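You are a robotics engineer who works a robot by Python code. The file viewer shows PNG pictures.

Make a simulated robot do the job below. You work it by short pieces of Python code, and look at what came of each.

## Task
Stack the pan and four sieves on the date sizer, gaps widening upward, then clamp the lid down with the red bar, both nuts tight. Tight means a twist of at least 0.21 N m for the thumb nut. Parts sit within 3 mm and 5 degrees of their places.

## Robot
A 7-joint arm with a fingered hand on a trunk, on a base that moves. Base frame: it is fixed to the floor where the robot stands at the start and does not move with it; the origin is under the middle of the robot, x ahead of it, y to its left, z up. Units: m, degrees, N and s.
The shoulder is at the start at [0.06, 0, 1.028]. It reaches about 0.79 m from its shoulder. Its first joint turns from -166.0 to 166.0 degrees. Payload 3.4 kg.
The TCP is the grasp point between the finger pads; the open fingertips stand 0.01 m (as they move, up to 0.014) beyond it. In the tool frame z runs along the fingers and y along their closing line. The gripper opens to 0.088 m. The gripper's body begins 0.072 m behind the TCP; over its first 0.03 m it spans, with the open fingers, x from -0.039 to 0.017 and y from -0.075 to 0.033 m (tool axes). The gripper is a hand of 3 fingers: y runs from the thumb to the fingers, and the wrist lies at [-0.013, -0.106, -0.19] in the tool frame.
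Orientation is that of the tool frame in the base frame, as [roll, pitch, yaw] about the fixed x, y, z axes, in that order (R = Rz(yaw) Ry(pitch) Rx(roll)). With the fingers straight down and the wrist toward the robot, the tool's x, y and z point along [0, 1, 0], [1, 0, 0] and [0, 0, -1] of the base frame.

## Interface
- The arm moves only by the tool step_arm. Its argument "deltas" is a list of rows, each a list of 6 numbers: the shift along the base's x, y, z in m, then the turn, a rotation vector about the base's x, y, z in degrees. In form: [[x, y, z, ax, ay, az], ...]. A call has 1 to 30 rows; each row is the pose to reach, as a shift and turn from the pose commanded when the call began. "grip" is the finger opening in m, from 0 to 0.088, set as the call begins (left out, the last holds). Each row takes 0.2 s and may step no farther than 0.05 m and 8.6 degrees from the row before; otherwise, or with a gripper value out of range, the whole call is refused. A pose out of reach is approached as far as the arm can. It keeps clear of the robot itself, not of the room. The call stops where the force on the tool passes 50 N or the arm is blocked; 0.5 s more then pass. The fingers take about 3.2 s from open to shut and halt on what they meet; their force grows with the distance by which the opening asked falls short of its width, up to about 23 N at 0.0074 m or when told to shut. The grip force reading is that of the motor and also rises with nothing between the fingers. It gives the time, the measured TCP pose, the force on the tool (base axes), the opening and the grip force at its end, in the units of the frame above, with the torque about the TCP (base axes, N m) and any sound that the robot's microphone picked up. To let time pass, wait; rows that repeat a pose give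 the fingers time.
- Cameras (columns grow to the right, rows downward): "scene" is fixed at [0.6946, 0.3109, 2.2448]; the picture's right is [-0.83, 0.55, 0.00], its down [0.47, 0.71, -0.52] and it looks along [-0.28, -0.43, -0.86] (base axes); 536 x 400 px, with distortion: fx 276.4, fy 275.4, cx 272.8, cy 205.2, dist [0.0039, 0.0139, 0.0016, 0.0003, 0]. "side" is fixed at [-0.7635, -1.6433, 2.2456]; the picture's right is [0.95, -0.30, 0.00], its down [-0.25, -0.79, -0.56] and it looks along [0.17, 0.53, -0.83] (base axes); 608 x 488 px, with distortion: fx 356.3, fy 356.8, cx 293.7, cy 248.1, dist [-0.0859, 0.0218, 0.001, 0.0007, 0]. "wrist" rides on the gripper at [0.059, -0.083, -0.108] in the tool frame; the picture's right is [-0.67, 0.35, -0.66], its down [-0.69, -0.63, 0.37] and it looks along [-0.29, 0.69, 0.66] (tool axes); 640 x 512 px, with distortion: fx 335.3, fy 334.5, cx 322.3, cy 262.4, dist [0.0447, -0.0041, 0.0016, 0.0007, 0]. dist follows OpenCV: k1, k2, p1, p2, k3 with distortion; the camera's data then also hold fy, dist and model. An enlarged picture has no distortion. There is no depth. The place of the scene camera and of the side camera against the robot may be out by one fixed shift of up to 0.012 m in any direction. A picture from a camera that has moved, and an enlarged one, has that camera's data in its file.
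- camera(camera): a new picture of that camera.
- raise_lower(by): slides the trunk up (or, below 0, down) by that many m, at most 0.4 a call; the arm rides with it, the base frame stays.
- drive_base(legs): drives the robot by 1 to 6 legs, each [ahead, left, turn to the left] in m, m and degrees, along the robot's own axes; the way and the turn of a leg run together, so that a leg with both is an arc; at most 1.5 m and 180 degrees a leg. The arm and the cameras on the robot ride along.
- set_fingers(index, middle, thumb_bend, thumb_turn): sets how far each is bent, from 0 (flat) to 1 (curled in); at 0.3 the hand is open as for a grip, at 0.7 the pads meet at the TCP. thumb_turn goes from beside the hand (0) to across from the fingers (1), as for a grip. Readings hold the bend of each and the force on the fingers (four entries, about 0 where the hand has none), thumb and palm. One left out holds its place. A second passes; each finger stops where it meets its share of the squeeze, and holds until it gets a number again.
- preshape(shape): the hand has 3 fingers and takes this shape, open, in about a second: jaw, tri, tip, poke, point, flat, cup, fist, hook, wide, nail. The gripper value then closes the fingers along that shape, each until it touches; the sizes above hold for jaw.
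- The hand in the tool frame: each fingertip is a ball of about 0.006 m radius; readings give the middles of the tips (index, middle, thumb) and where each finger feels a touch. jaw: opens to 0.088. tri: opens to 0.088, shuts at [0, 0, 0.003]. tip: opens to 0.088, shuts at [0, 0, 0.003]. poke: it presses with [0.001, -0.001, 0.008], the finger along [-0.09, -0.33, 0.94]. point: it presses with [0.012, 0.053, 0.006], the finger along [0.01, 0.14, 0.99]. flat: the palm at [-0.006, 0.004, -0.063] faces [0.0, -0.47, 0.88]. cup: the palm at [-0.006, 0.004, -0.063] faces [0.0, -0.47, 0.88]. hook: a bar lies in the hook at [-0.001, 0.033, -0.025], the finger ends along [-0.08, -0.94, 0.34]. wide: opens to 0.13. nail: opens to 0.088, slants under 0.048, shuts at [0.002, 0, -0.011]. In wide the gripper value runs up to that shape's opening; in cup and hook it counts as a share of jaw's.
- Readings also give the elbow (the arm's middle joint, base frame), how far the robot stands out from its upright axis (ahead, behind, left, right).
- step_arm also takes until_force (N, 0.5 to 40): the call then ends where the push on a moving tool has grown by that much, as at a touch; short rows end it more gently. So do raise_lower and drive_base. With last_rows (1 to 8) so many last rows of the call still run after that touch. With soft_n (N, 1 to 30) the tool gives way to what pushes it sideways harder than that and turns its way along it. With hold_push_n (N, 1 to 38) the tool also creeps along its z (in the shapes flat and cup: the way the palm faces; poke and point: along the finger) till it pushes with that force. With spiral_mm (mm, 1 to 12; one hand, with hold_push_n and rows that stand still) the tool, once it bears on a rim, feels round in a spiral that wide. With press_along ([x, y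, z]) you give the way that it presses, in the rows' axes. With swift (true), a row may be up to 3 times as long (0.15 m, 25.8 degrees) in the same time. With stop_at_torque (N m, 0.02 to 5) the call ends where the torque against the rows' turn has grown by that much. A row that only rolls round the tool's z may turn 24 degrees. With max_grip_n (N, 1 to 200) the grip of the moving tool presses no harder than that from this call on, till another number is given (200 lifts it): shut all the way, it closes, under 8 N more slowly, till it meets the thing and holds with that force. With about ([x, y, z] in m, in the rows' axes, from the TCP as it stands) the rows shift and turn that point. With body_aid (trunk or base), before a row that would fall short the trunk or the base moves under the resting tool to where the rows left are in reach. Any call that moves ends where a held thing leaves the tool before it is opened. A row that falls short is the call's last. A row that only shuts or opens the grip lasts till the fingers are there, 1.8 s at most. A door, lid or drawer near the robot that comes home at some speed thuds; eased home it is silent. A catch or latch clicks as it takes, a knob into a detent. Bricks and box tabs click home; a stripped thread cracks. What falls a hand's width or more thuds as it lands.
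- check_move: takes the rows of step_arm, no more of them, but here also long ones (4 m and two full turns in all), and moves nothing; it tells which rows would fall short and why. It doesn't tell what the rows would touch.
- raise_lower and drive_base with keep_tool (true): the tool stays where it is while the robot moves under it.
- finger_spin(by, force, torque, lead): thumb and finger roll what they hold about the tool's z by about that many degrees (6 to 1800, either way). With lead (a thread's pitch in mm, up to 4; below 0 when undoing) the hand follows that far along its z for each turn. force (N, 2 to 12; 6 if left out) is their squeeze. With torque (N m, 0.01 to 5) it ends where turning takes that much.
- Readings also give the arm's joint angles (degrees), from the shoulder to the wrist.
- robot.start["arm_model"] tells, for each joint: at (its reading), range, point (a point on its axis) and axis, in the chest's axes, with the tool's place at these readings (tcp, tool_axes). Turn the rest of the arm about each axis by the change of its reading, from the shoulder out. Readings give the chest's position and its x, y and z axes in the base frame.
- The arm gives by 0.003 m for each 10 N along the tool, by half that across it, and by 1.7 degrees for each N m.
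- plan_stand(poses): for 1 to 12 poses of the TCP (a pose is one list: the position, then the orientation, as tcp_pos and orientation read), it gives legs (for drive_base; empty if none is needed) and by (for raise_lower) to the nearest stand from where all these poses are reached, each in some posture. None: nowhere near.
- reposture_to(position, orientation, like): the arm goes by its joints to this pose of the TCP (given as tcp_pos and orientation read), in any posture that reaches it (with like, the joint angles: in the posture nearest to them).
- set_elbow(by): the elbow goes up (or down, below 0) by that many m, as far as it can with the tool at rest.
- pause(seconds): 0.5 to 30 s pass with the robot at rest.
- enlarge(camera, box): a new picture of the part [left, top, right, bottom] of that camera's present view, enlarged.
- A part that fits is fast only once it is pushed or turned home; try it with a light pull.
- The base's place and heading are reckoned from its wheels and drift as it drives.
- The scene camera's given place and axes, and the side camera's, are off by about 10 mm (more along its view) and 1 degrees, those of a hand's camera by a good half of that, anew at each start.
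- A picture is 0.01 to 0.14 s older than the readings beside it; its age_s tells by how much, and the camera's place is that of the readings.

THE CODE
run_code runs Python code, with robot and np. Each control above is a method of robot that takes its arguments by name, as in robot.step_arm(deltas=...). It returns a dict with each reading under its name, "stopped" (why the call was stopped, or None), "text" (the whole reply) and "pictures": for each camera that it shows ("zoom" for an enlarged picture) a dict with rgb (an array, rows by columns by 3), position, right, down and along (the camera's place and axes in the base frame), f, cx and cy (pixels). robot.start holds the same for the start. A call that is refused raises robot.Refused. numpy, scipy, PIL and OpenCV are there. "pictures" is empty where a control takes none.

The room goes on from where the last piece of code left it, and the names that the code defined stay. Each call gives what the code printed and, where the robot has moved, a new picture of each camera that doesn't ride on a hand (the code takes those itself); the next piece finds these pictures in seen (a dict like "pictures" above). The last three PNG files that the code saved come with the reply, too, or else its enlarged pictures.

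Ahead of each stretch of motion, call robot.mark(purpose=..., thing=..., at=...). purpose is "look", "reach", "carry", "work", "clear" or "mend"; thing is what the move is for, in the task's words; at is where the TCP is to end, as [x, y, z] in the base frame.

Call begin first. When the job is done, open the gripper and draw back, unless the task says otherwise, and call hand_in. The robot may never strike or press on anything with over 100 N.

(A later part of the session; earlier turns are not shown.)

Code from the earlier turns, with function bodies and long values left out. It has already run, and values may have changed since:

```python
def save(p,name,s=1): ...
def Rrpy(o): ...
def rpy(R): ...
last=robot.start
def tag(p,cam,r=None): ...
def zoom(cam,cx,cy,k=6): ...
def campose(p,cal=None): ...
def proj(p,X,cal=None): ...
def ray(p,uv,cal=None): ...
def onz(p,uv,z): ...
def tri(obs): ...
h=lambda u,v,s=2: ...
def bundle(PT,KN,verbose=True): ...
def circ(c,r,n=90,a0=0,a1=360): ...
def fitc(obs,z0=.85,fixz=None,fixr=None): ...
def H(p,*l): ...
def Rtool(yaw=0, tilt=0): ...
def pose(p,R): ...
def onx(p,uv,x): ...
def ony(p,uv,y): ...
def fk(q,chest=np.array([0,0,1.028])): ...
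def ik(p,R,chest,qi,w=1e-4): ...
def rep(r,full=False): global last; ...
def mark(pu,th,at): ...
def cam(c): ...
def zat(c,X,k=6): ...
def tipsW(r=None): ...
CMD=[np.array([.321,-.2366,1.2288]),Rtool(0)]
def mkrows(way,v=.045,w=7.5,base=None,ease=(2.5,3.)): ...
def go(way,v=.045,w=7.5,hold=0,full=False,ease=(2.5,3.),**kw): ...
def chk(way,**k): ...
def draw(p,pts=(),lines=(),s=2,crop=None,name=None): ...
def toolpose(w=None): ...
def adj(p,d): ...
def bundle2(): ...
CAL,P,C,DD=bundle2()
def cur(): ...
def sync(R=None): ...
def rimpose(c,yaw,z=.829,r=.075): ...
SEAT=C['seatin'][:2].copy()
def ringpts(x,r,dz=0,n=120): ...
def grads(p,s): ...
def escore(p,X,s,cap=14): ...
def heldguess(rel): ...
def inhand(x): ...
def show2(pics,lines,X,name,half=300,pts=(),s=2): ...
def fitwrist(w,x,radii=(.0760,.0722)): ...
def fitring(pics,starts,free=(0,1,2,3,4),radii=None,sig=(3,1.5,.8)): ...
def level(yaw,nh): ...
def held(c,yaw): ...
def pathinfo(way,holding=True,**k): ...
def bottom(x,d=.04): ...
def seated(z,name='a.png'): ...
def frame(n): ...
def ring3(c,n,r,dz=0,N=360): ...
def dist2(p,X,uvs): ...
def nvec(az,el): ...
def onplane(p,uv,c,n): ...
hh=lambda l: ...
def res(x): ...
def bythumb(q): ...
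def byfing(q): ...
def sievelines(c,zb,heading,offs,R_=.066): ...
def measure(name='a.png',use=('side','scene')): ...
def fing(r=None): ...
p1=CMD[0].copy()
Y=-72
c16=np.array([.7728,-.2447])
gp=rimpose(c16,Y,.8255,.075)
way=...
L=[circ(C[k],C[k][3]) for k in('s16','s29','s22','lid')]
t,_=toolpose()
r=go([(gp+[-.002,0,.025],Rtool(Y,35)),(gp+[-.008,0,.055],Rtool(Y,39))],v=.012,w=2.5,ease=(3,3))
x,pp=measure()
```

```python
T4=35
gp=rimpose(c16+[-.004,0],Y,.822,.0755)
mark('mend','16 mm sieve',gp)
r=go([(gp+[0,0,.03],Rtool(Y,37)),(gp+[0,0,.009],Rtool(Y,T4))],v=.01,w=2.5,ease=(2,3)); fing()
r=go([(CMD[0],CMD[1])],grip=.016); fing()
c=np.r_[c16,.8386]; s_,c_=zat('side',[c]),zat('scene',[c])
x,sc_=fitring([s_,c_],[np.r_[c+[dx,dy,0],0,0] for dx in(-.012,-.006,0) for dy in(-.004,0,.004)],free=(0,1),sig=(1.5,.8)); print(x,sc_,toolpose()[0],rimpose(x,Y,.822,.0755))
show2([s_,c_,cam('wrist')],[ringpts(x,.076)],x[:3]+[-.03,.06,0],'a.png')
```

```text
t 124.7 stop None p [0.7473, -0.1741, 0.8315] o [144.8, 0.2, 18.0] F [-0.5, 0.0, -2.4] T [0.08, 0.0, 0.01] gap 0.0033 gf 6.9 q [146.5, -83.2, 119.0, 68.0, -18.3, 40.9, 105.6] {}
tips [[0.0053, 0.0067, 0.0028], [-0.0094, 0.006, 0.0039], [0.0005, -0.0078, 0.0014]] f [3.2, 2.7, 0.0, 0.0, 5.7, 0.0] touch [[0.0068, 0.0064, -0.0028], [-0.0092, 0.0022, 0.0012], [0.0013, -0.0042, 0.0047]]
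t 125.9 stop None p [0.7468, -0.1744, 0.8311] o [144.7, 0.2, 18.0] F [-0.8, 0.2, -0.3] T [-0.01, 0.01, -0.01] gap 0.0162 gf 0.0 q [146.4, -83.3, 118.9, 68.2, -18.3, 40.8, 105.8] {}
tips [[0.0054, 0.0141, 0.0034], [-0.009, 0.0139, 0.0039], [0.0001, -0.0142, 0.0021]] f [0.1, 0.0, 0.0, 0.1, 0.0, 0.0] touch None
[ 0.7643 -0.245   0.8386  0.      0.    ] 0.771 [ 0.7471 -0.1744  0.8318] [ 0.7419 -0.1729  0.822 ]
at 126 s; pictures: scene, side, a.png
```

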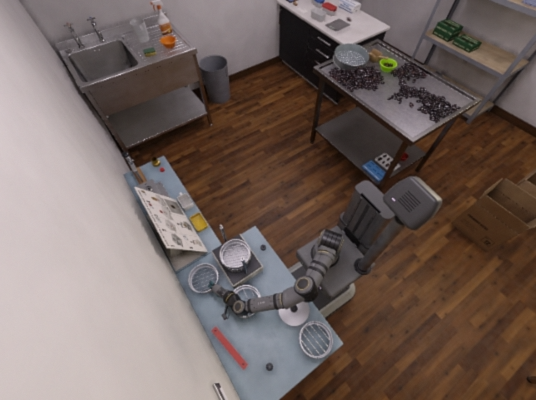

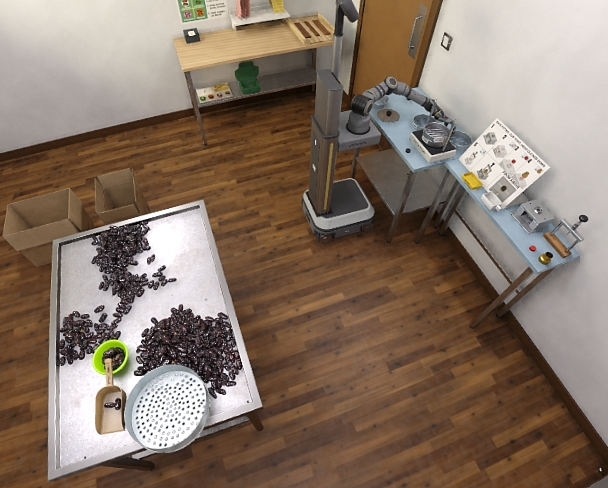

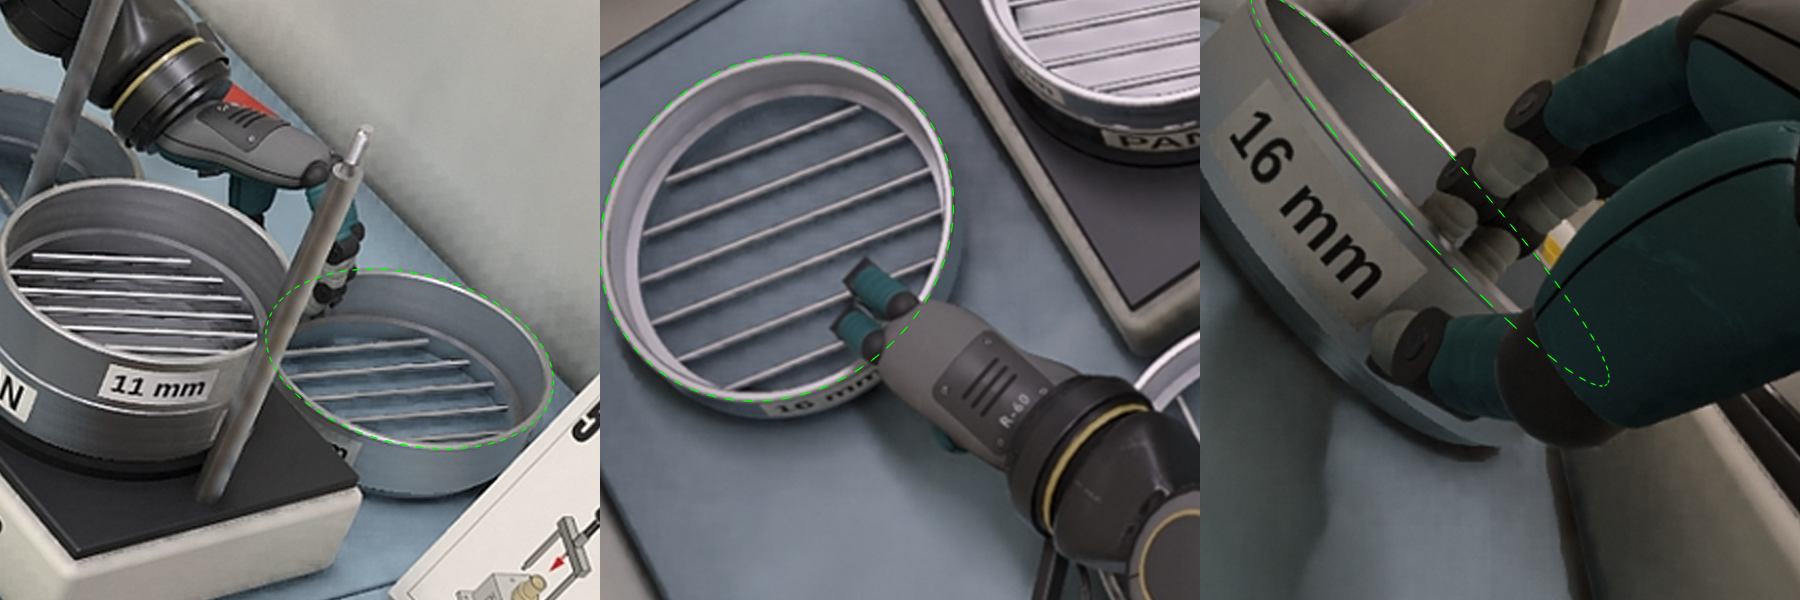

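```python
Y=-75; c16=x[:2].copy(); gp=rimpose(c16,Y,.8228,.0758)
r=go([(gp,Rtool(Y,T4))],v=.005,w=2,ease=(1,1.5)); fing(); print(toolpose()[0],gp)
assert not r['stopped'] and np.linalg.norm(r['ft_force'])<2.5
r=go([(gp,CMD[1])],grip=.0012,max_grip_n=15); fing()
save(zoom('wrist',320,290,2),'c.png',2)
```

```text
t 126.8 stop None p [0.7473, -0.1717, 0.8235] o [144.9, -0.1, 15.0] F [-0.3, -0.1, 0.1] T [0.0, 0.0, -0.02] gap 0.0166 gf 0.1 q [149.3, -83.9, 122.1, 63.1, -20.2, 46.2, 107.8] {}
tips [[0.0054, 0.0141, 0.0034], [-0.009, 0.0139, 0.0039], [0.0001, -0.0142, 0.0021]] f [0.1, 0.0, 0.1, 0.1, 0.0, 0.0] touch None
[ 0.7464 -0.1729  0.8228] [ 0.7456 -0.1716  0.8228]
t 128.1 stop None p [0.7474, -0.1718, 0.8234] o [145.1, 0.0, 14.9] F [1.2, 0.3, 0.5] T [0.15, 0.04, 0.01] gap 0.0061 gf 15.2 q [149.3, -83.7, 122.1, 63.2, -20.1, 46.1, 107.6] {}
tips [[0.0046, 0.0064, 0.002], [-0.0091, 0.0073, 0.0029], [0.0008, -0.0055, 0.0002]] f [9.2, 3.7, 0.0, 0.1, 12.1, 0.1] touch [[0.0053, 0.012, -0.0121], [-0.0088, 0.0041, 0.0013], [-0.0002, -0.0032, 0.003]]
at 128 s; pictures: scene, side, c.png
```

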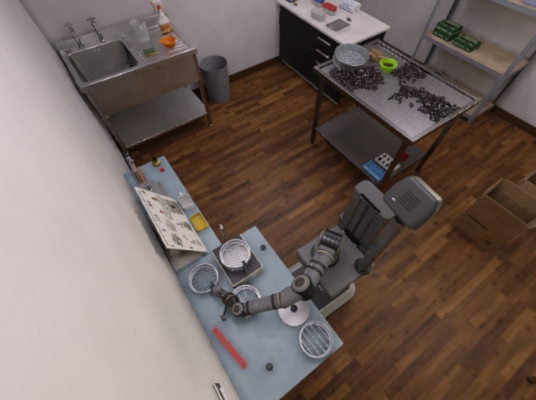

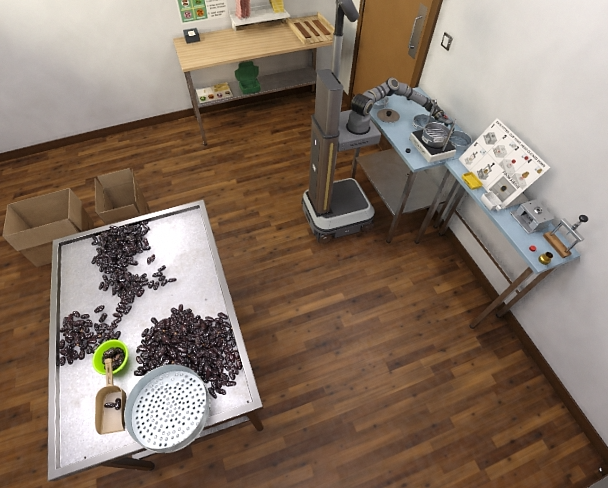

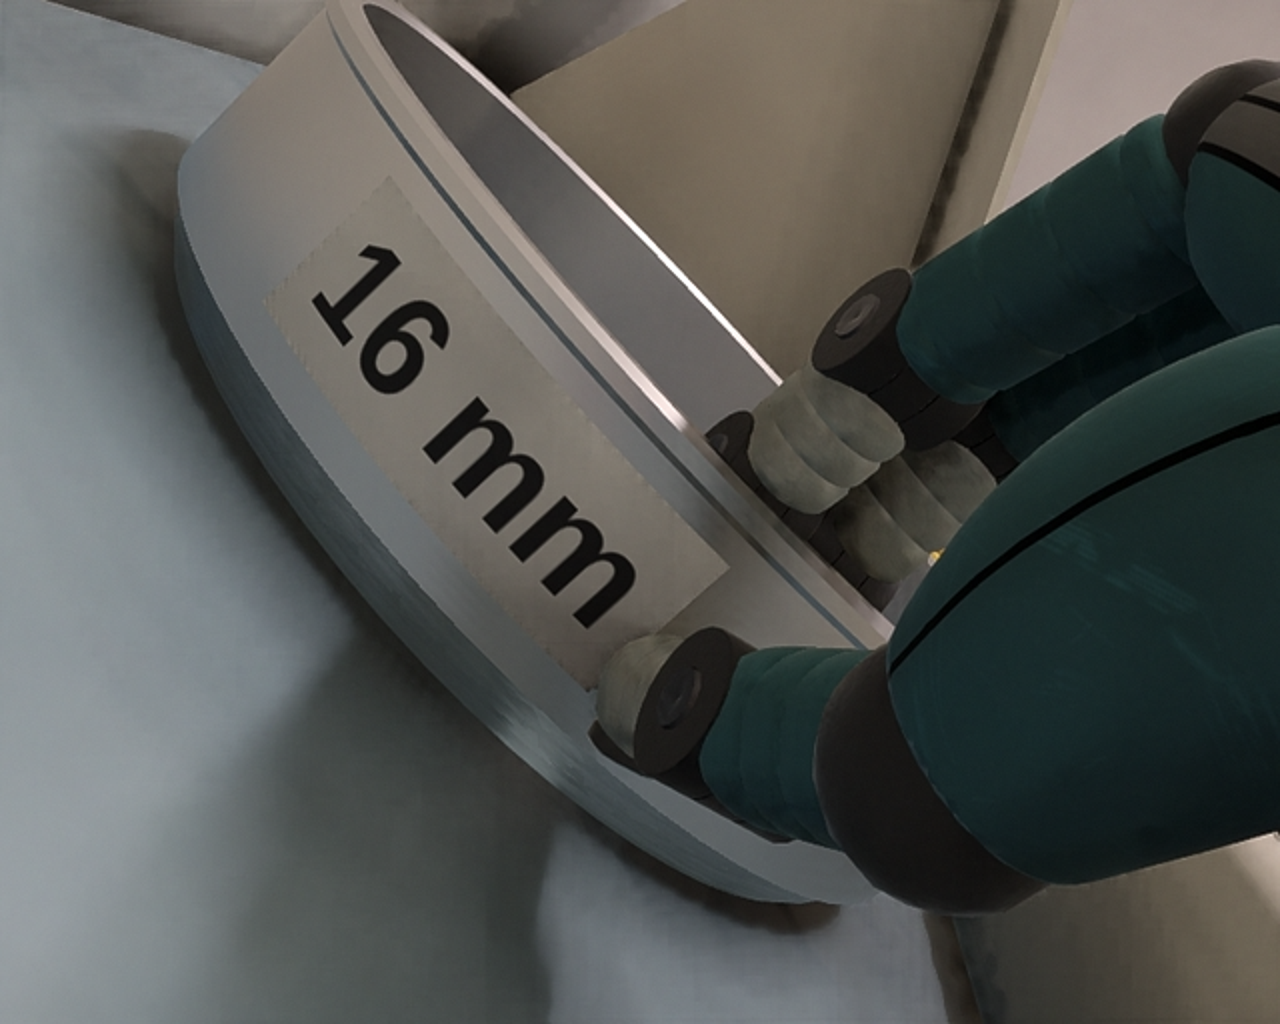

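```python
mark('carry','16 mm sieve',[.499,-.25,.95])
ch=Rtool(0,38).T@[.074,0,.016]; nh=Rtool(0,38).T@[0,0,1.]
r=go([(gp+[-.002,0,.03],Rtool(Y,35)),(gp+[-.006,0,.075],Rtool(Y,35))],v=.015,w=2.5,ease=(3,3)); fing()
x,pp=measure(); ch,nh=inhand(x); save(zoom('wrist',320,290,2),'c.png',2)
```

```text
t 130.5 stop None p [0.7418, -0.1724, 0.8982] o [144.8, 0.4, 14.9] F [0.9, -0.2, -3.0] T [0.17, 0.05, -0.01] gap 0.005 gf 14.8 q [145.5, -74.1, 118.5, 70.1, -20.1, 45.6, 100.2] {}
tips [[0.0046, 0.0063, 0.0024], [-0.0094, 0.0064, 0.0031], [-0.0008, -0.0069, 0.0013]] f [8.9, 5.2, 0.0, 0.1, 14.0, 0.1] touch [[0.006, 0.0112, -0.0119], [-0.0096, 0.003, 0.0014], [-0.0006, -0.0044, 0.0041]]
guess [ 0.7603 -0.2451  0.9096  2.6158  0.9486] fit [ 0.7598 -0.2437  0.912   0.4146  0.9653] 0.759
in hand [-0.0002  0.0684  0.0301] rel tilt 35.88 roll 0.59
at 130 s; pictures: scene, side, a.png, c.png
```

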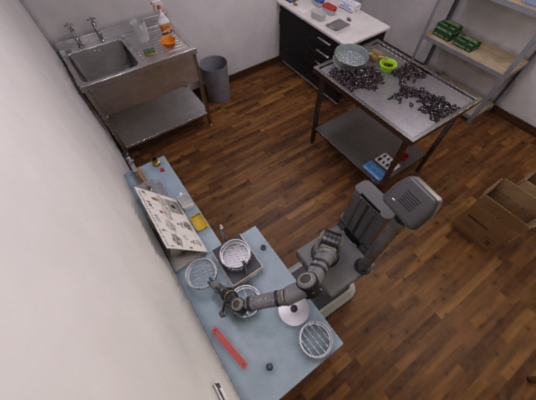

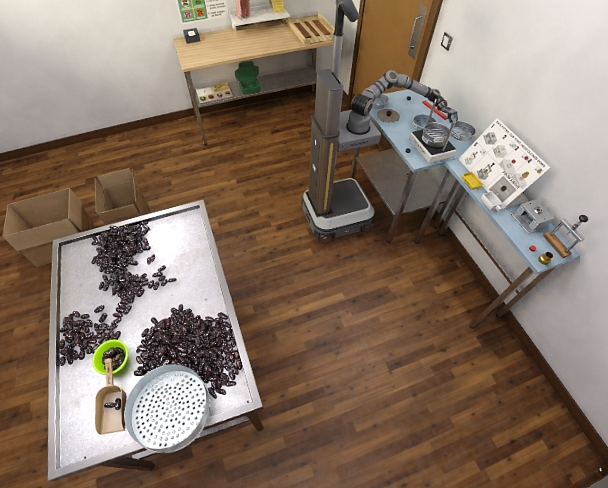

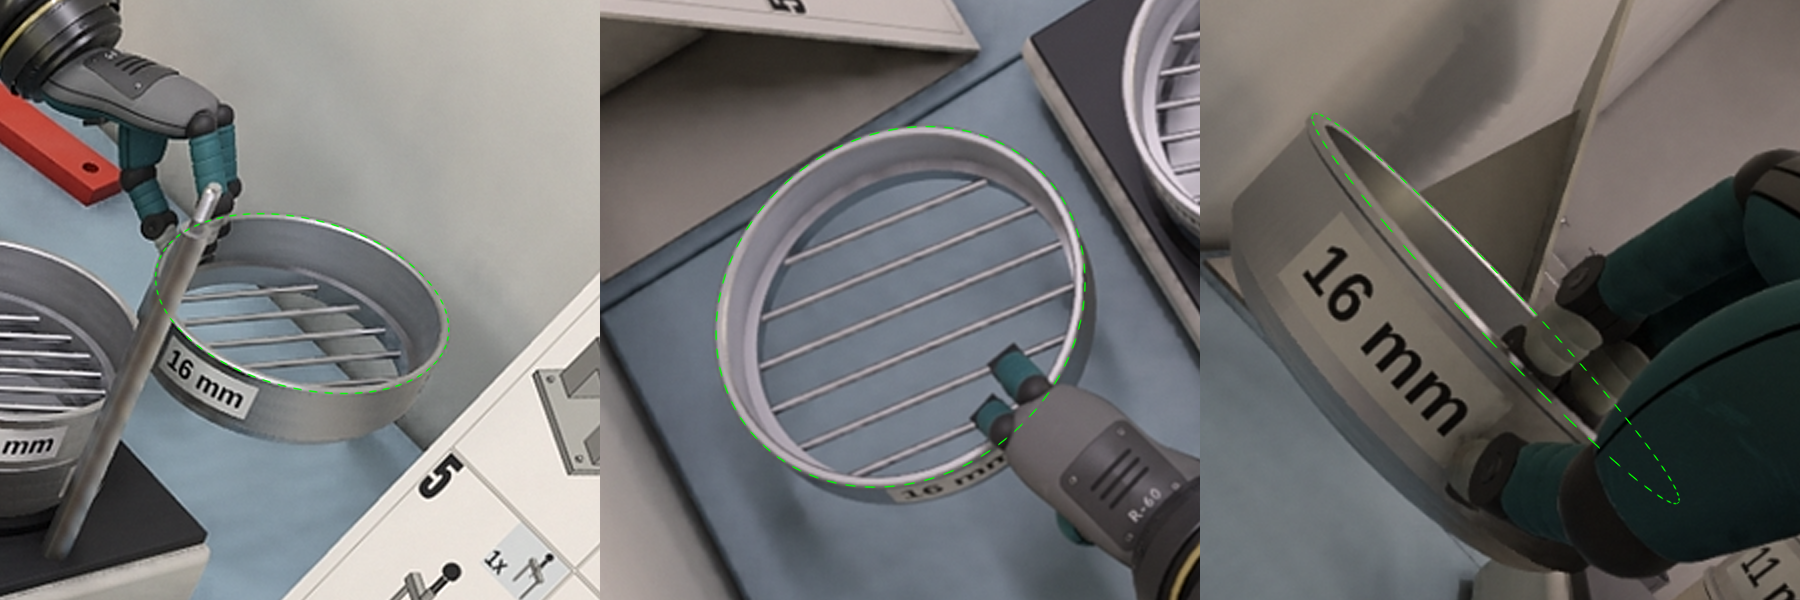

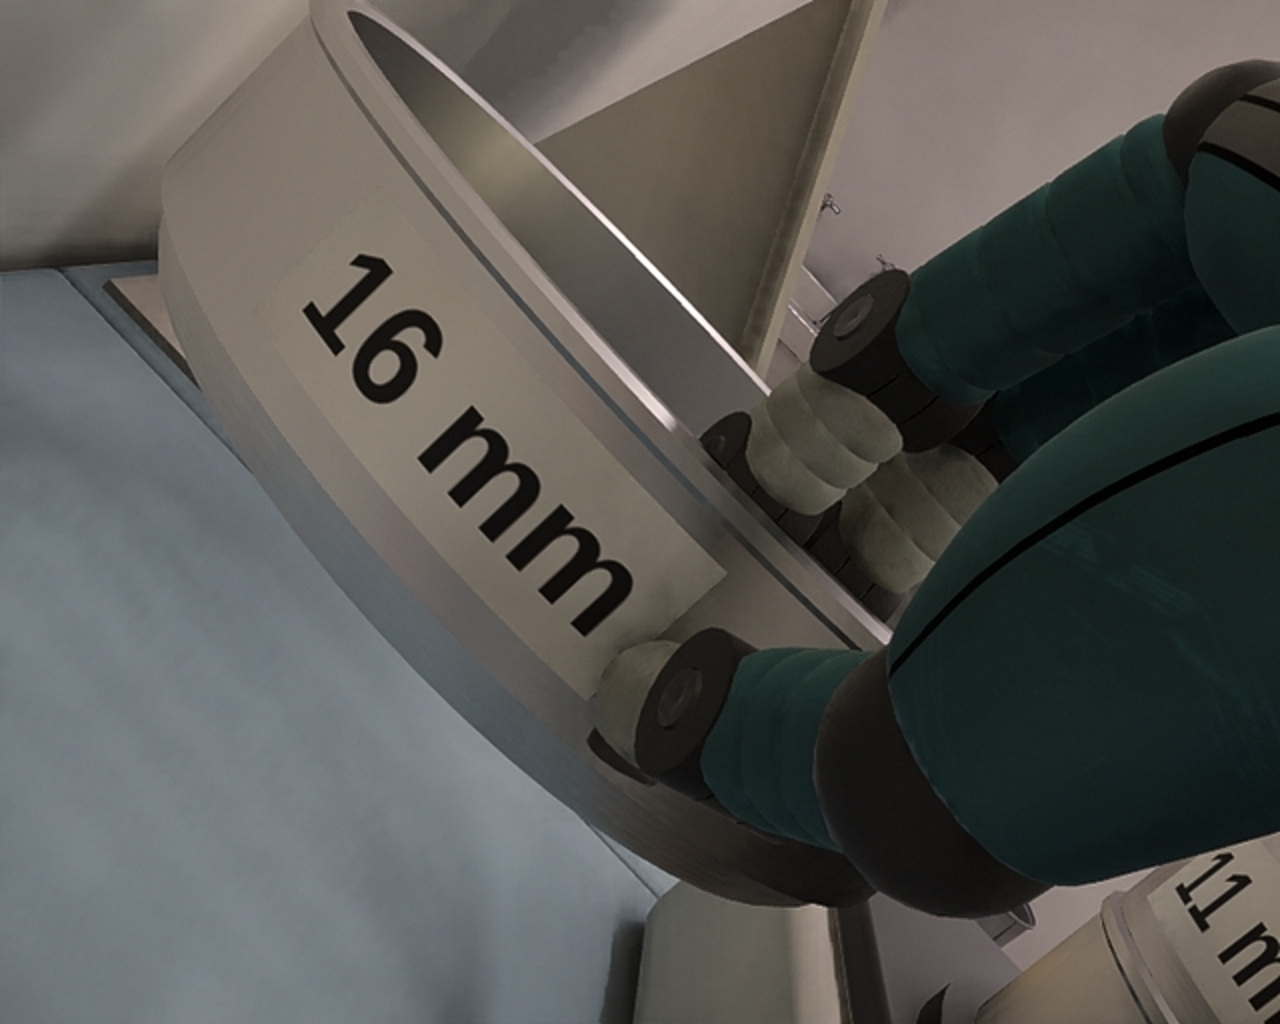

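```python
way=[held([.745,-.243,1.07],-72),held([.675,-.24,1.16],-56),held([.595,-.237,1.165],-28),held([*SEAT,1.12],-8),held([*SEAT,1.05],0),held([*SEAT,.985],0)]
pathinfo(way,v=.032,w=5,ease=(3,5))
```

```text
tcp | load-post, hand-post, wrist-shoulder
[[ 0.74  -0.172  0.898  0.121  0.097  0.502]
 [ 0.74  -0.172  0.908  0.121  0.097  0.501]
 [ 0.739 -0.172  0.929  0.12   0.096  0.5  ]
 [ 0.737 -0.172  0.959  0.119  0.094  0.497]
 [ 0.734 -0.172  0.99   0.117  0.09   0.494]
 [ 0.73  -0.173  1.02   0.113  0.084  0.491]
 [ 0.724 -0.173  1.051  0.109  0.083  0.488]
 [ 0.712 -0.174  1.079  0.101  0.082  0.478]
 [ 0.693 -0.175  1.103  0.089  0.08   0.459]
 [ 0.671 -0.176  1.125  0.077  0.078  0.437]
 [ 0.646 -0.178  1.141  0.07   0.069  0.411]
 [ 0.624 -0.18   1.145  0.063  0.058  0.383]
 [ 0.602 -0.184  1.147  0.056  0.05   0.358]
 [ 0.582 -0.187  1.148  0.052  0.047  0.337]
 [ 0.564 -0.192  1.149  0.049  0.049  0.32 ]
 [ 0.548 -0.196  1.149  0.048  0.055  0.308]
 [ 0.534 -0.201  1.149  0.048  0.062  0.302]
 [ 0.524 -0.206  1.148  0.046  0.068  0.3  ]
 [ 0.515 -0.211  1.141  0.039  0.071  0.298]
 [ 0.507 -0.217  1.129  0.028  0.074  0.297]
 [ 0.501 -0.223  1.114  0.017  0.075  0.298]
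 [ 0.5   -0.229  1.092  0.014  0.076  0.3  ]
 [ 0.499 -0.234  1.062  0.014  0.08   0.301]
 [ 0.499 -0.236  1.031  0.014  0.082  0.296]
 [ 0.499 -0.236  1.006  0.014  0.082  0.289]
 [ 0.499 -0.236  0.988  0.014  0.082  0.285]
 [ 0.499 -0.236  0.975  0.014  0.082  0.283]
 [ 0.499 -0.236  0.969  0.014  0.082  0.282]]
min [0.0137 0.047  0.2824]
27 rows: every row is in reach
fingertips at the last pose, as now bent (base frame): [[0.506, -0.232, 0.972], [0.506, -0.247, 0.971], [0.495, -0.238, 0.965]]
at 130 s; pictures: scene, side
```

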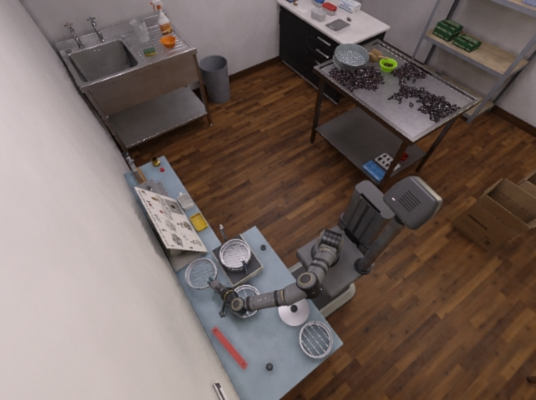

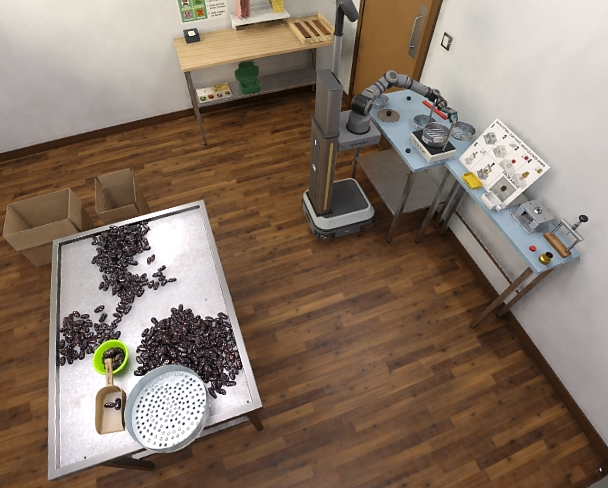

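```python
r=go(way,v=.030,w=4.7,ease=(3,5)); fing(); print(toolpose()[0],CMD[0],r['elbow'])
x,pp=measure(); inhand(x); print(bottom(x),SEAT); save(pp[2],'b.png',2)
```

```text
t 137.1 stop None p [0.4982, -0.2351, 0.9694] o [144.1, -0.3, 89.9] F [0.6, 0.3, -3.0] T [-0.01, 0.17, -0.02] gap 0.0052 gf 14.7 q [138.2, 102.0, 99.9, 135.9, -85.6, 32.7, -5.5] {}
tips [[0.0059, 0.0058, 0.0028], [-0.0094, 0.0064, 0.0031], [-0.0008, -0.0069, 0.0013]] f [8.2, 6.0, 0.1, 0.1, 14.0, 0.1] touch [[0.0072, 0.0107, -0.0113], [-0.0098, 0.0034, 0.0], [0.0001, -0.0043, 0.0029]]
[ 0.498  -0.2373  0.9684] [ 0.4991 -0.236   0.9693] [0.0077, -0.1974, 0.9781]
guess [ 0.5711 -0.2375  0.9841 -0.2852 -0.0432] fit [ 0.5723 -0.2351  0.9833 -1.5031  0.8048] 0.792
in hand [0.0022 0.0689 0.0315] rel tilt 36.73 roll 1.81
[ 0.5718 -0.2361  0.9433] [ 0.5722 -0.2364]
at 137 s; pictures: scene, side, a.png, b.png
```

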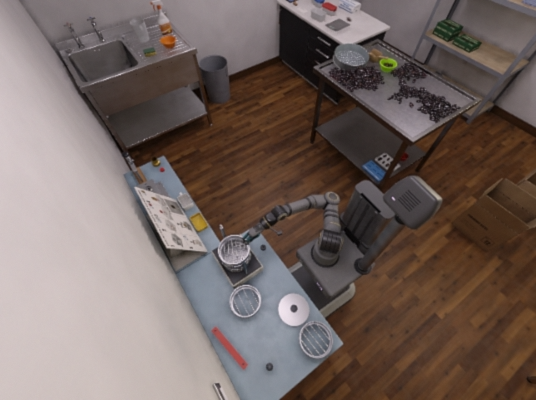

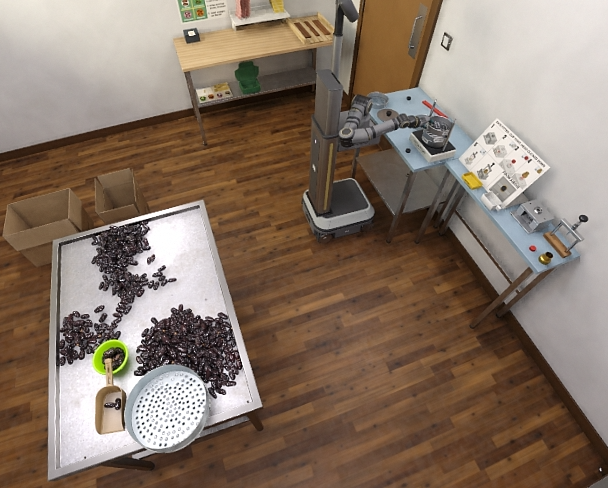

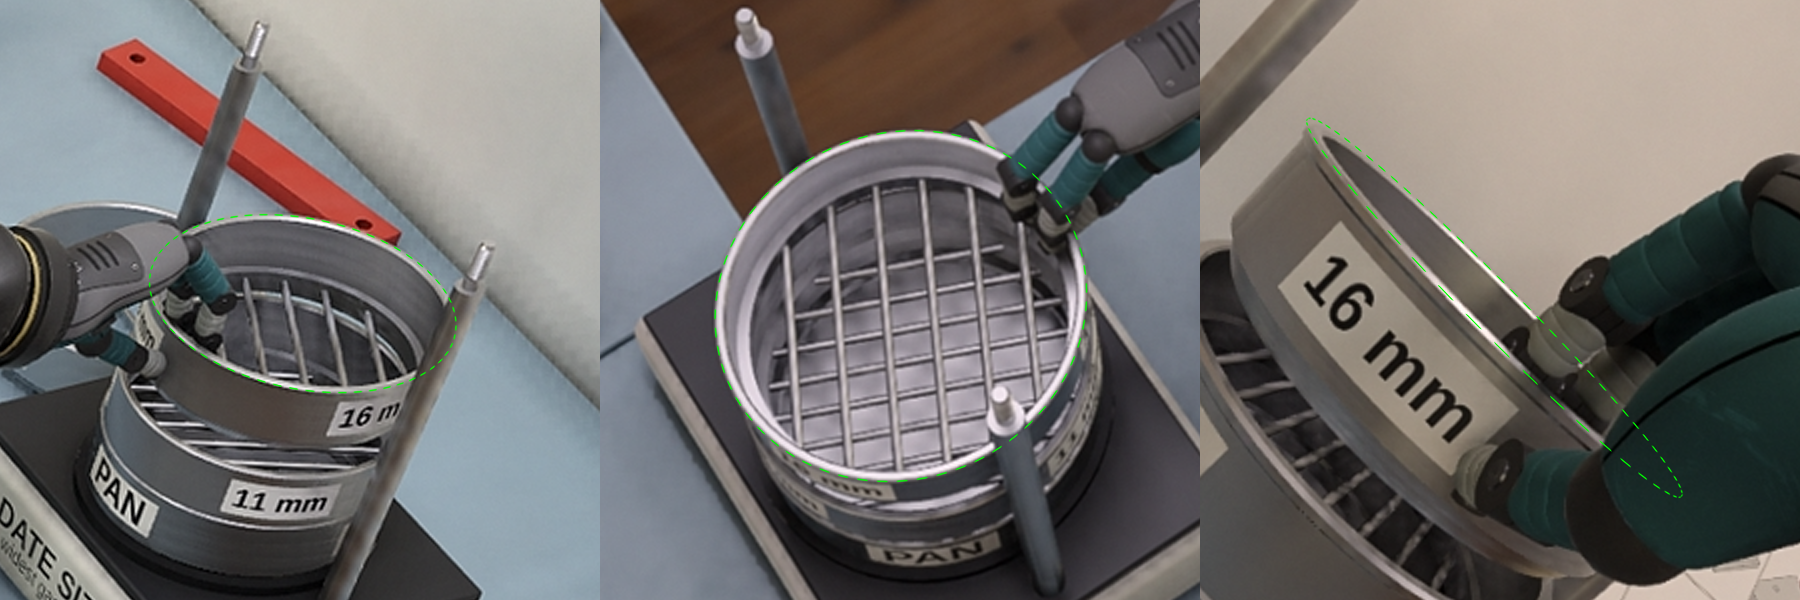

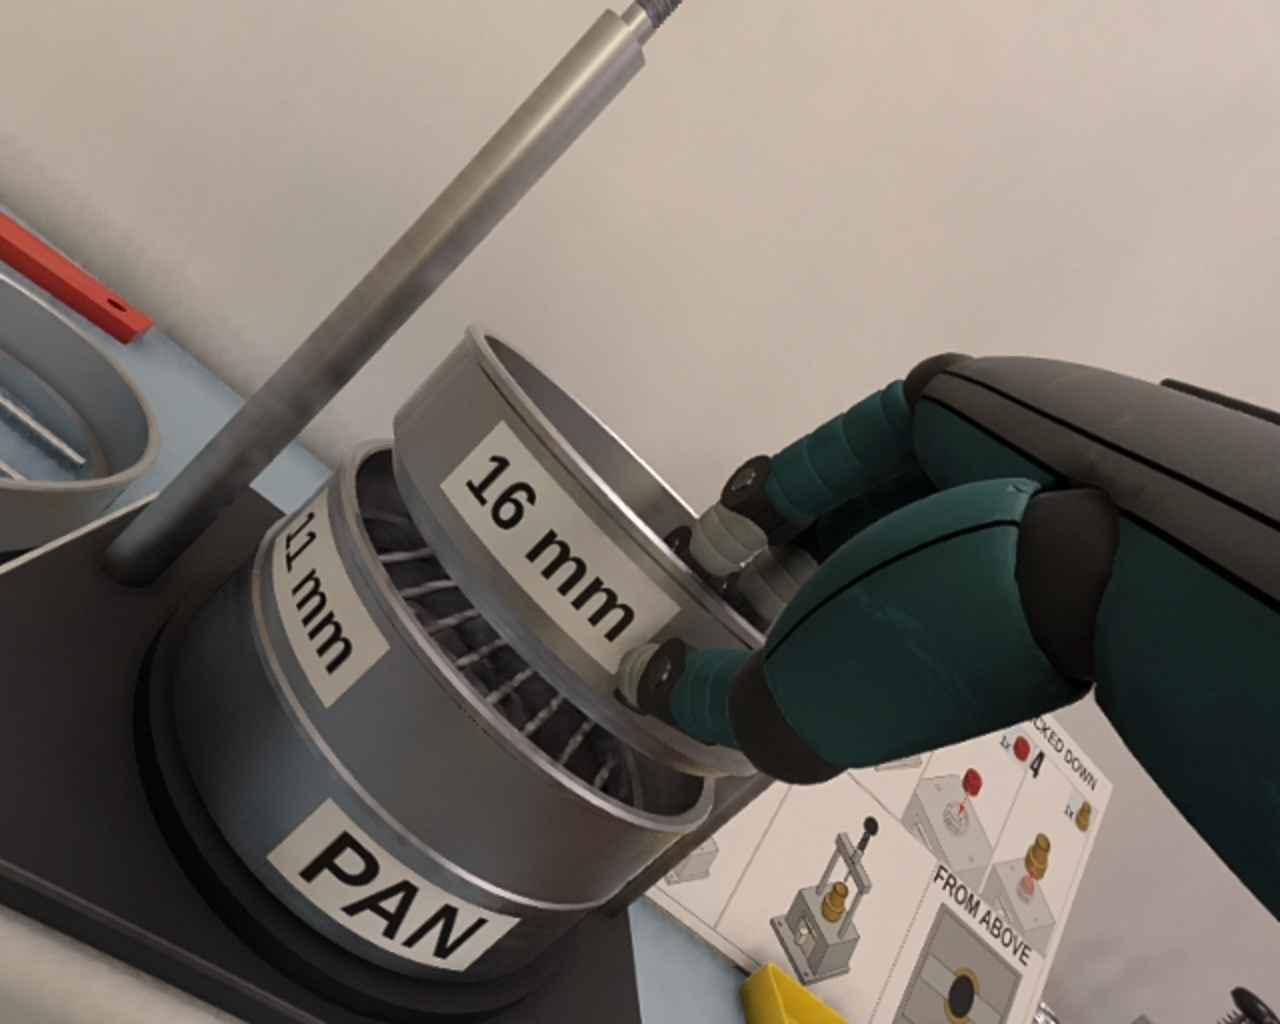

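```python
def setdown(x,zrim,yaw,aim=(0,.0004)):
    global ch,nh
    c2,n2=inhand(x); ch=c2; nh=(nh+n2*2)/np.linalg.norm(nh+n2*2); sync(CMD[1])
    c=SEAT+np.array(aim)
    way=[held([*c,zrim+.008],yaw),held([*c,zrim-.0012],yaw)]
    r=go(way,v=.004,w=1,ease=(1.5,2.5),until_force=7); fing(); print(toolpose()[0],CMD[0])
    return seated(zrim)
x=setdown(x,.9653,0)
if abs(x[2]-.9653)<.0025 and np.abs(x[3:]).max()<1.6 and np.linalg.norm(x[:2]-SEAT)<.0018:
    p1=CMD[0].copy(); mark('clear','16 mm sieve',p1+[0,0,.06])
    go([(p1,CMD[1])],grip=.024); x16=seated(.9653)
save(cam('wrist'),'b.png',2)
```

```text
in hand [0.0022 0.0689 0.0315] rel tilt 36.73 roll 1.81
t 139.6 stop None p [0.4979, -0.2377, 0.95] o [143.8, -1.2, 89.8] F [0.5, 0.5, -1.8] T [0.0, 0.2, 0.08] gap 0.0053 gf 15.0 q [139.5, 100.1, 95.1, 135.6, -83.7, 28.0, -8.8] {}
tips [[0.0039, 0.006, 0.0027], [-0.0112, 0.0054, 0.0014], [-0.0008, -0.0069, 0.0017]] f [7.9, 7.4, 0.0, 0.0, 15.4, 0.0] touch [[0.0043, 0.0104, -0.0121], [-0.0113, 0.0032, -0.0006], [-0.0004, -0.0049, 0.0041]]
[ 0.4991 -0.2385  0.9504] [ 0.4981 -0.2378  0.9485]
rim [ 0.5722 -0.237   0.9655  0.2283 -0.2862] 0.778 off [-0.0001 -0.0006]
t 141.1 stop None p [0.4984, -0.2375, 0.95] o [143.3, -1.3, 89.9] F [0.7, 0.0, -0.1] T [-0.02, 0.05, 0.01] gap 0.0239 gf 0.0 q [139.6, 100.2, 94.9, 135.7, -84.0, 27.6, -8.6] {}
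rim [ 0.5728 -0.237   0.965  -0.0402  0.0459] 0.78 off [ 0.0006 -0.0006]
at 141 s; pictures: scene, side, a.png, b.png
```

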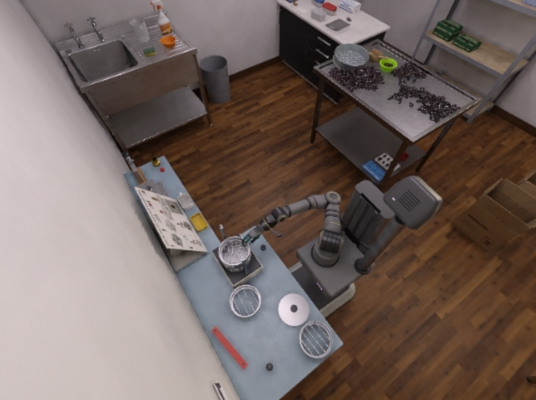

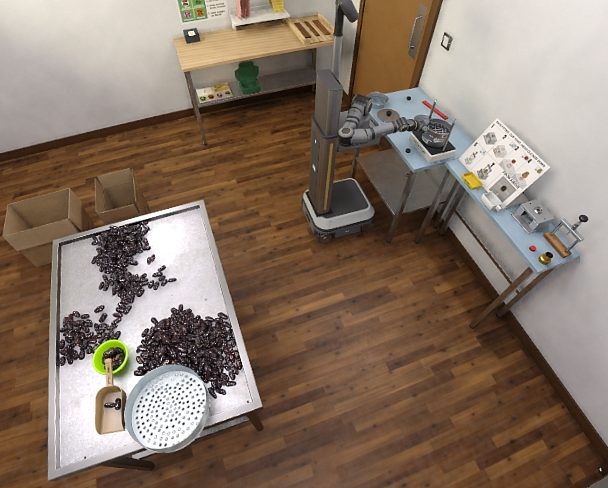

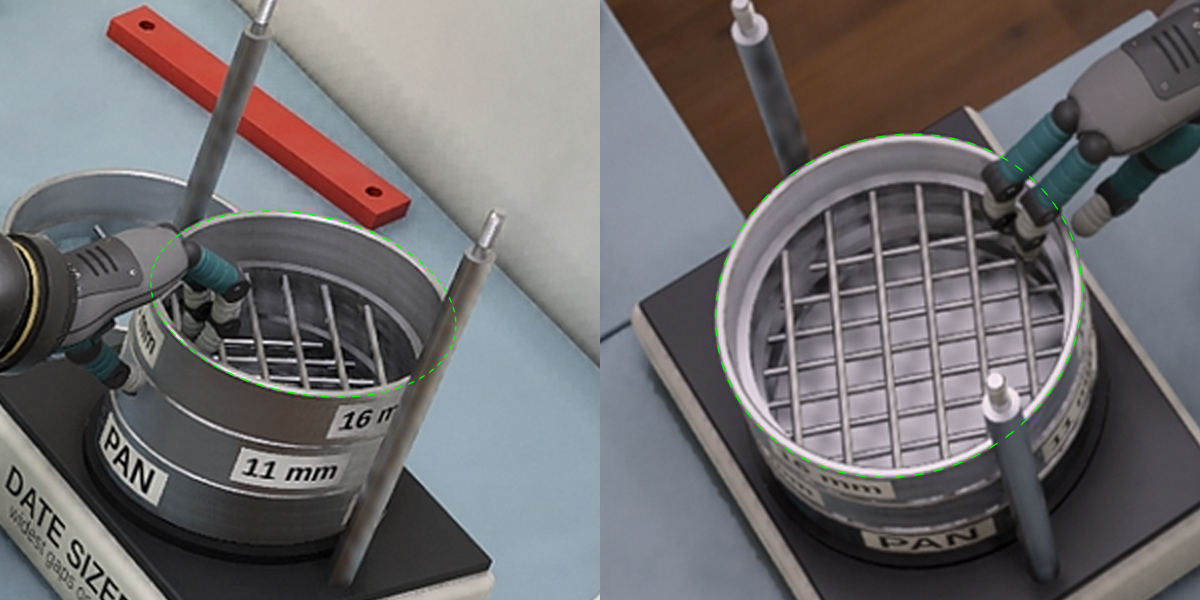

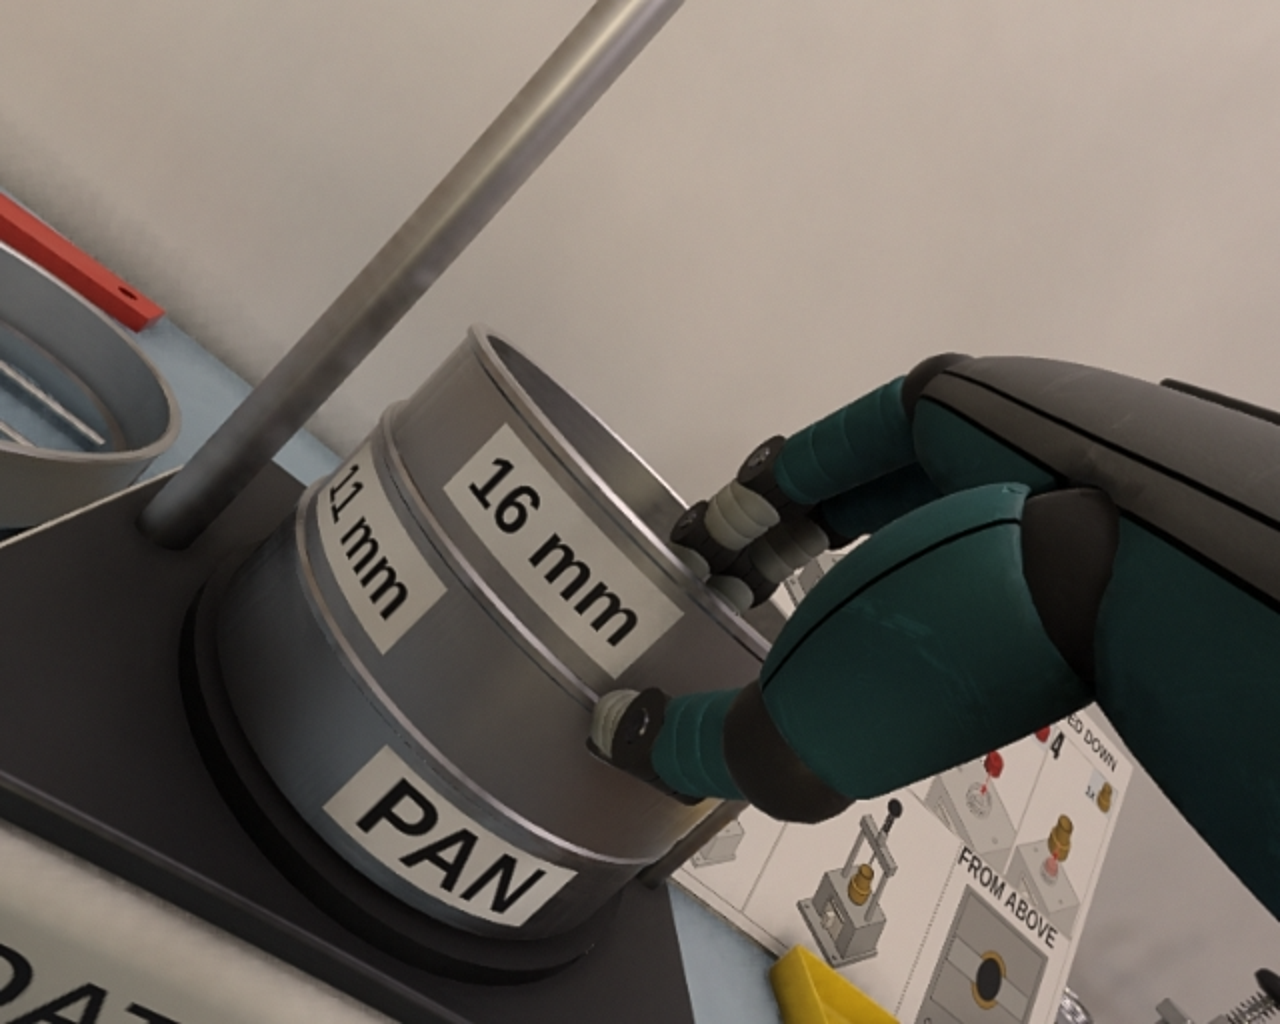

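```python
c22=np.array([.4531,.2939])
for Y in (-15,-25,-35):
    gp=rimpose(c22,Y,.8225,.0758)
    way=[(p1+[-.001,0,.06],Rtool(0,35)),([.51,-.215,1.12],Rtool(0,28)),([.545,-.10,1.17],Rtool(-3,22)),([.535,.08,1.13],Rtool(-8,22)),([.46,.25,1.02],Rtool(Y*.8,30)),(gp+[.004,-.002,.075],Rtool(Y,T4)),(gp+[0,0,.03],Rtool(Y,T4)),(gp,Rtool(Y,T4))]
    chk(way)
pathinfo(way,holding=False)
```

```text
23 rows: would fall short: row 20, 21, 22, 23 (row 20: the arm would meet the robot's body; short by 0.034 m and 1.0 degrees; another posture of the arm reaches the last pose; with body_aid the robot looks for a place from which the rows are in reach)
fingertips at the last pose, as now bent (base frame): [[0.398, 0.316, 0.831], [0.395, 0.302, 0.832], [0.368, 0.319, 0.812]]
23 rows: would fall short: row 20, 21, 22, 23 (row 20: the arm would meet the robot's body; short by 0.043 m and 1.0 degrees; another posture of the arm reaches the last pose; with body_aid the robot looks for a place from which the rows are in reach)
fingertips at the last pose, as now bent (base frame): [[0.403, 0.325, 0.831], [0.398, 0.312, 0.832], [0.373, 0.333, 0.812]]
24 rows: would fall short: row 20, 21, 22, 23, 24 (row 20: the arm would meet the robot's body; short by 0.011 m and 1.0 degrees; another posture of the arm reaches the last pose; with body_aid the robot looks for a place from which the rows are in reach)
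fingertips at the last pose, as now bent (base frame): [[0.409, 0.334, 0.831], [0.401, 0.322, 0.832], [0.381, 0.347, 0.812]]
tcp | load-post, hand-post, wrist-shoulder
[[ 0.498 -0.238  0.948  9.     0.084  0.283]
 [ 0.497 -0.238  0.966  9.     0.084  0.283]
 [ 0.497 -0.238  1.     9.     0.084  0.289]
 [ 0.499 -0.235  1.043  9.     0.082  0.304]
 [ 0.503 -0.228  1.085  9.     0.073  0.325]
 [ 0.511 -0.212  1.124  9.     0.065  0.349]
 [ 0.525 -0.18   1.148  9.     0.053  0.359]
 [ 0.538 -0.142  1.163  9.     0.052  0.364]
 [ 0.545 -0.1    1.17   9.     0.064  0.36 ]
 [ 0.544 -0.057  1.167  9.     0.085  0.346]
 [ 0.542 -0.015  1.158  9.     0.113  0.334]
 [ 0.54   0.027  1.147  9.     0.145  0.325]
 [ 0.536  0.067  1.134  9.     0.18   0.32 ]
 [ 0.53   0.107  1.119  9.     0.216  0.32 ]
 [ 0.518  0.144  1.101  9.     0.252  0.32 ]
 [ 0.502  0.178  1.079  9.     0.287  0.325]
 [ 0.484  0.209  1.056  9.     0.322  0.337]
 [ 0.467  0.239  1.03   9.     0.355  0.354]
 [ 0.449  0.267  1.003  9.     0.387  0.374]
 [ 0.43   0.295  0.976  9.     0.419  0.398]
 [ 0.412  0.319  0.945  9.     0.447  0.422]
 [ 0.398  0.335  0.908  9.     0.467  0.441]
 [ 0.392  0.338  0.866  9.     0.472  0.448]
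 [ 0.392  0.338  0.837  9.     0.473  0.453]
 [ 0.392  0.338  0.822  9.     0.474  0.456]]
min [9.     0.0498 0.2828]
24 rows: would fall short: row 20, 21, 22, 23, 24 (row 20: the arm would meet the robot's body; short by 0.011 m and 1.0 degrees; another posture of the arm reaches the last pose; with body_aid the robot looks for a place from which the rows are in reach)
fingertips at the last pose, as now bent (base frame): [[0.409, 0.334, 0.831], [0.401, 0.322, 0.832], [0.381, 0.347, 0.812]]
at 141 s; pictures: scene, side
```

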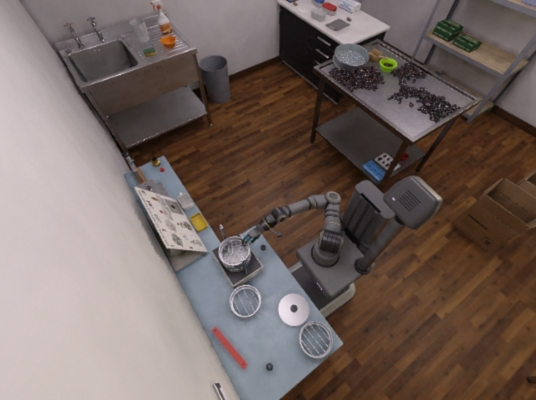

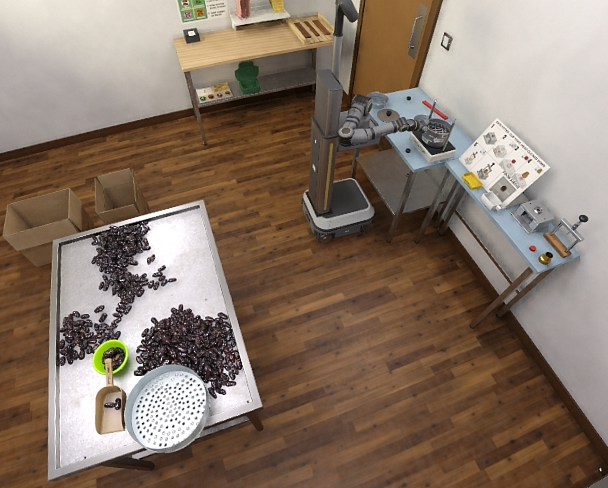

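```python
def chk(way,**k):
    rows=mkrows(way,**k)
    if len(rows)>30: rows=rows[np.round(np.linspace(0,len(rows)-1,30)).astype(int)]
    t=robot.check_move(deltas=rows.tolist())['text']; print(len(rows),'rows:',t.split('\n')[0][:170]); return t.startswith('every')
for Y in (0,-25,-45,-60,-80):
  gp=rimpose(c22,Y,.8225,.0758)
  for xm,tm in ((.545,22),(.68,20)):
    way=[(p1+[-.001,0,.06],Rtool(0,35)),([.52,-.22,1.12],Rtool(0,28)),([xm,-.10,1.16],Rtool(-3+Y*.2,tm)),([xm-.01,.08,1.11],Rtool(-8+Y*.4,tm)),([.46+(xm-.545)*.6,.27,1.02],Rtool(Y*.85,30)),(gp+[.004,-.002,.075],Rtool(Y,T4)),(gp+[0,0,.03],Rtool(Y,T4)),(gp,Rtool(Y,T4))]
    print(Y,xm,end=' '); chk(way)
chest=np.array(last['chest position'])
for Y in (-10,-25,-45):
    q,e=ik(rimpose(c22,Y,.8225,.0758),Rtool(Y,T4),chest,np.array([-85,40,0,100,-60,50,100.])); print(Y,q.round(),e,fk(q,chest)[2][3])
```

```text
0 0.545 23 rows: would fall short: row 21, 22, 23 (row 21: the arm would meet the robot's body; short by 0.041 m and 0.0 degrees; another posture of the arm reaches the last pose; with bo
0 0.68 27 rows: every row is in reach
-25 0.545 23 rows: would fall short: row 20, 21, 22, 23 (row 20: the arm would meet the robot's body; short by 0.043 m and 1.0 degrees; another posture of the arm reaches the last pose; wit
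-25 0.68 27 rows: every row is in reach
-45 0.545 24 rows: every row is in reach
-45 0.68 27 rows: every row is in reach
-60 0.545 24 rows: every row is in reach
-60 0.68 27 rows: every row is in reach
-80 0.545 24 rows: would fall short: row 19, 20, 21, 22, 23, 24 (row 19: joint 6 at its end (1 is at the shoulder); short by 0.004 m and 1.0 degrees; no clear posture reaches the last pose 
-80 0.68 27 rows: would fall short: row 22, 23, 24, 25, 26, 27 (row 22: joint 6 at its end (1 is at the shoulder); short by 0.028 m and 3.0 degrees; no clear posture reaches the last pose 
-10 [-100.   42.  -13.  120.  -70.   69.  159.] 7.800937759761561e-08 [0.1452 0.1971 1.1975]
-25 [-98.  50. -14. 102. -55.  77. 149.] 4.7283348140978204e-08 [0.1519 0.2195 1.1686]
-45 [-89.  63. -13.  74. -43.  94. 141.] 8.188968780412663e-08 [0.1858 0.2462 1.1161]
at 141 s; pictures: scene, side
```

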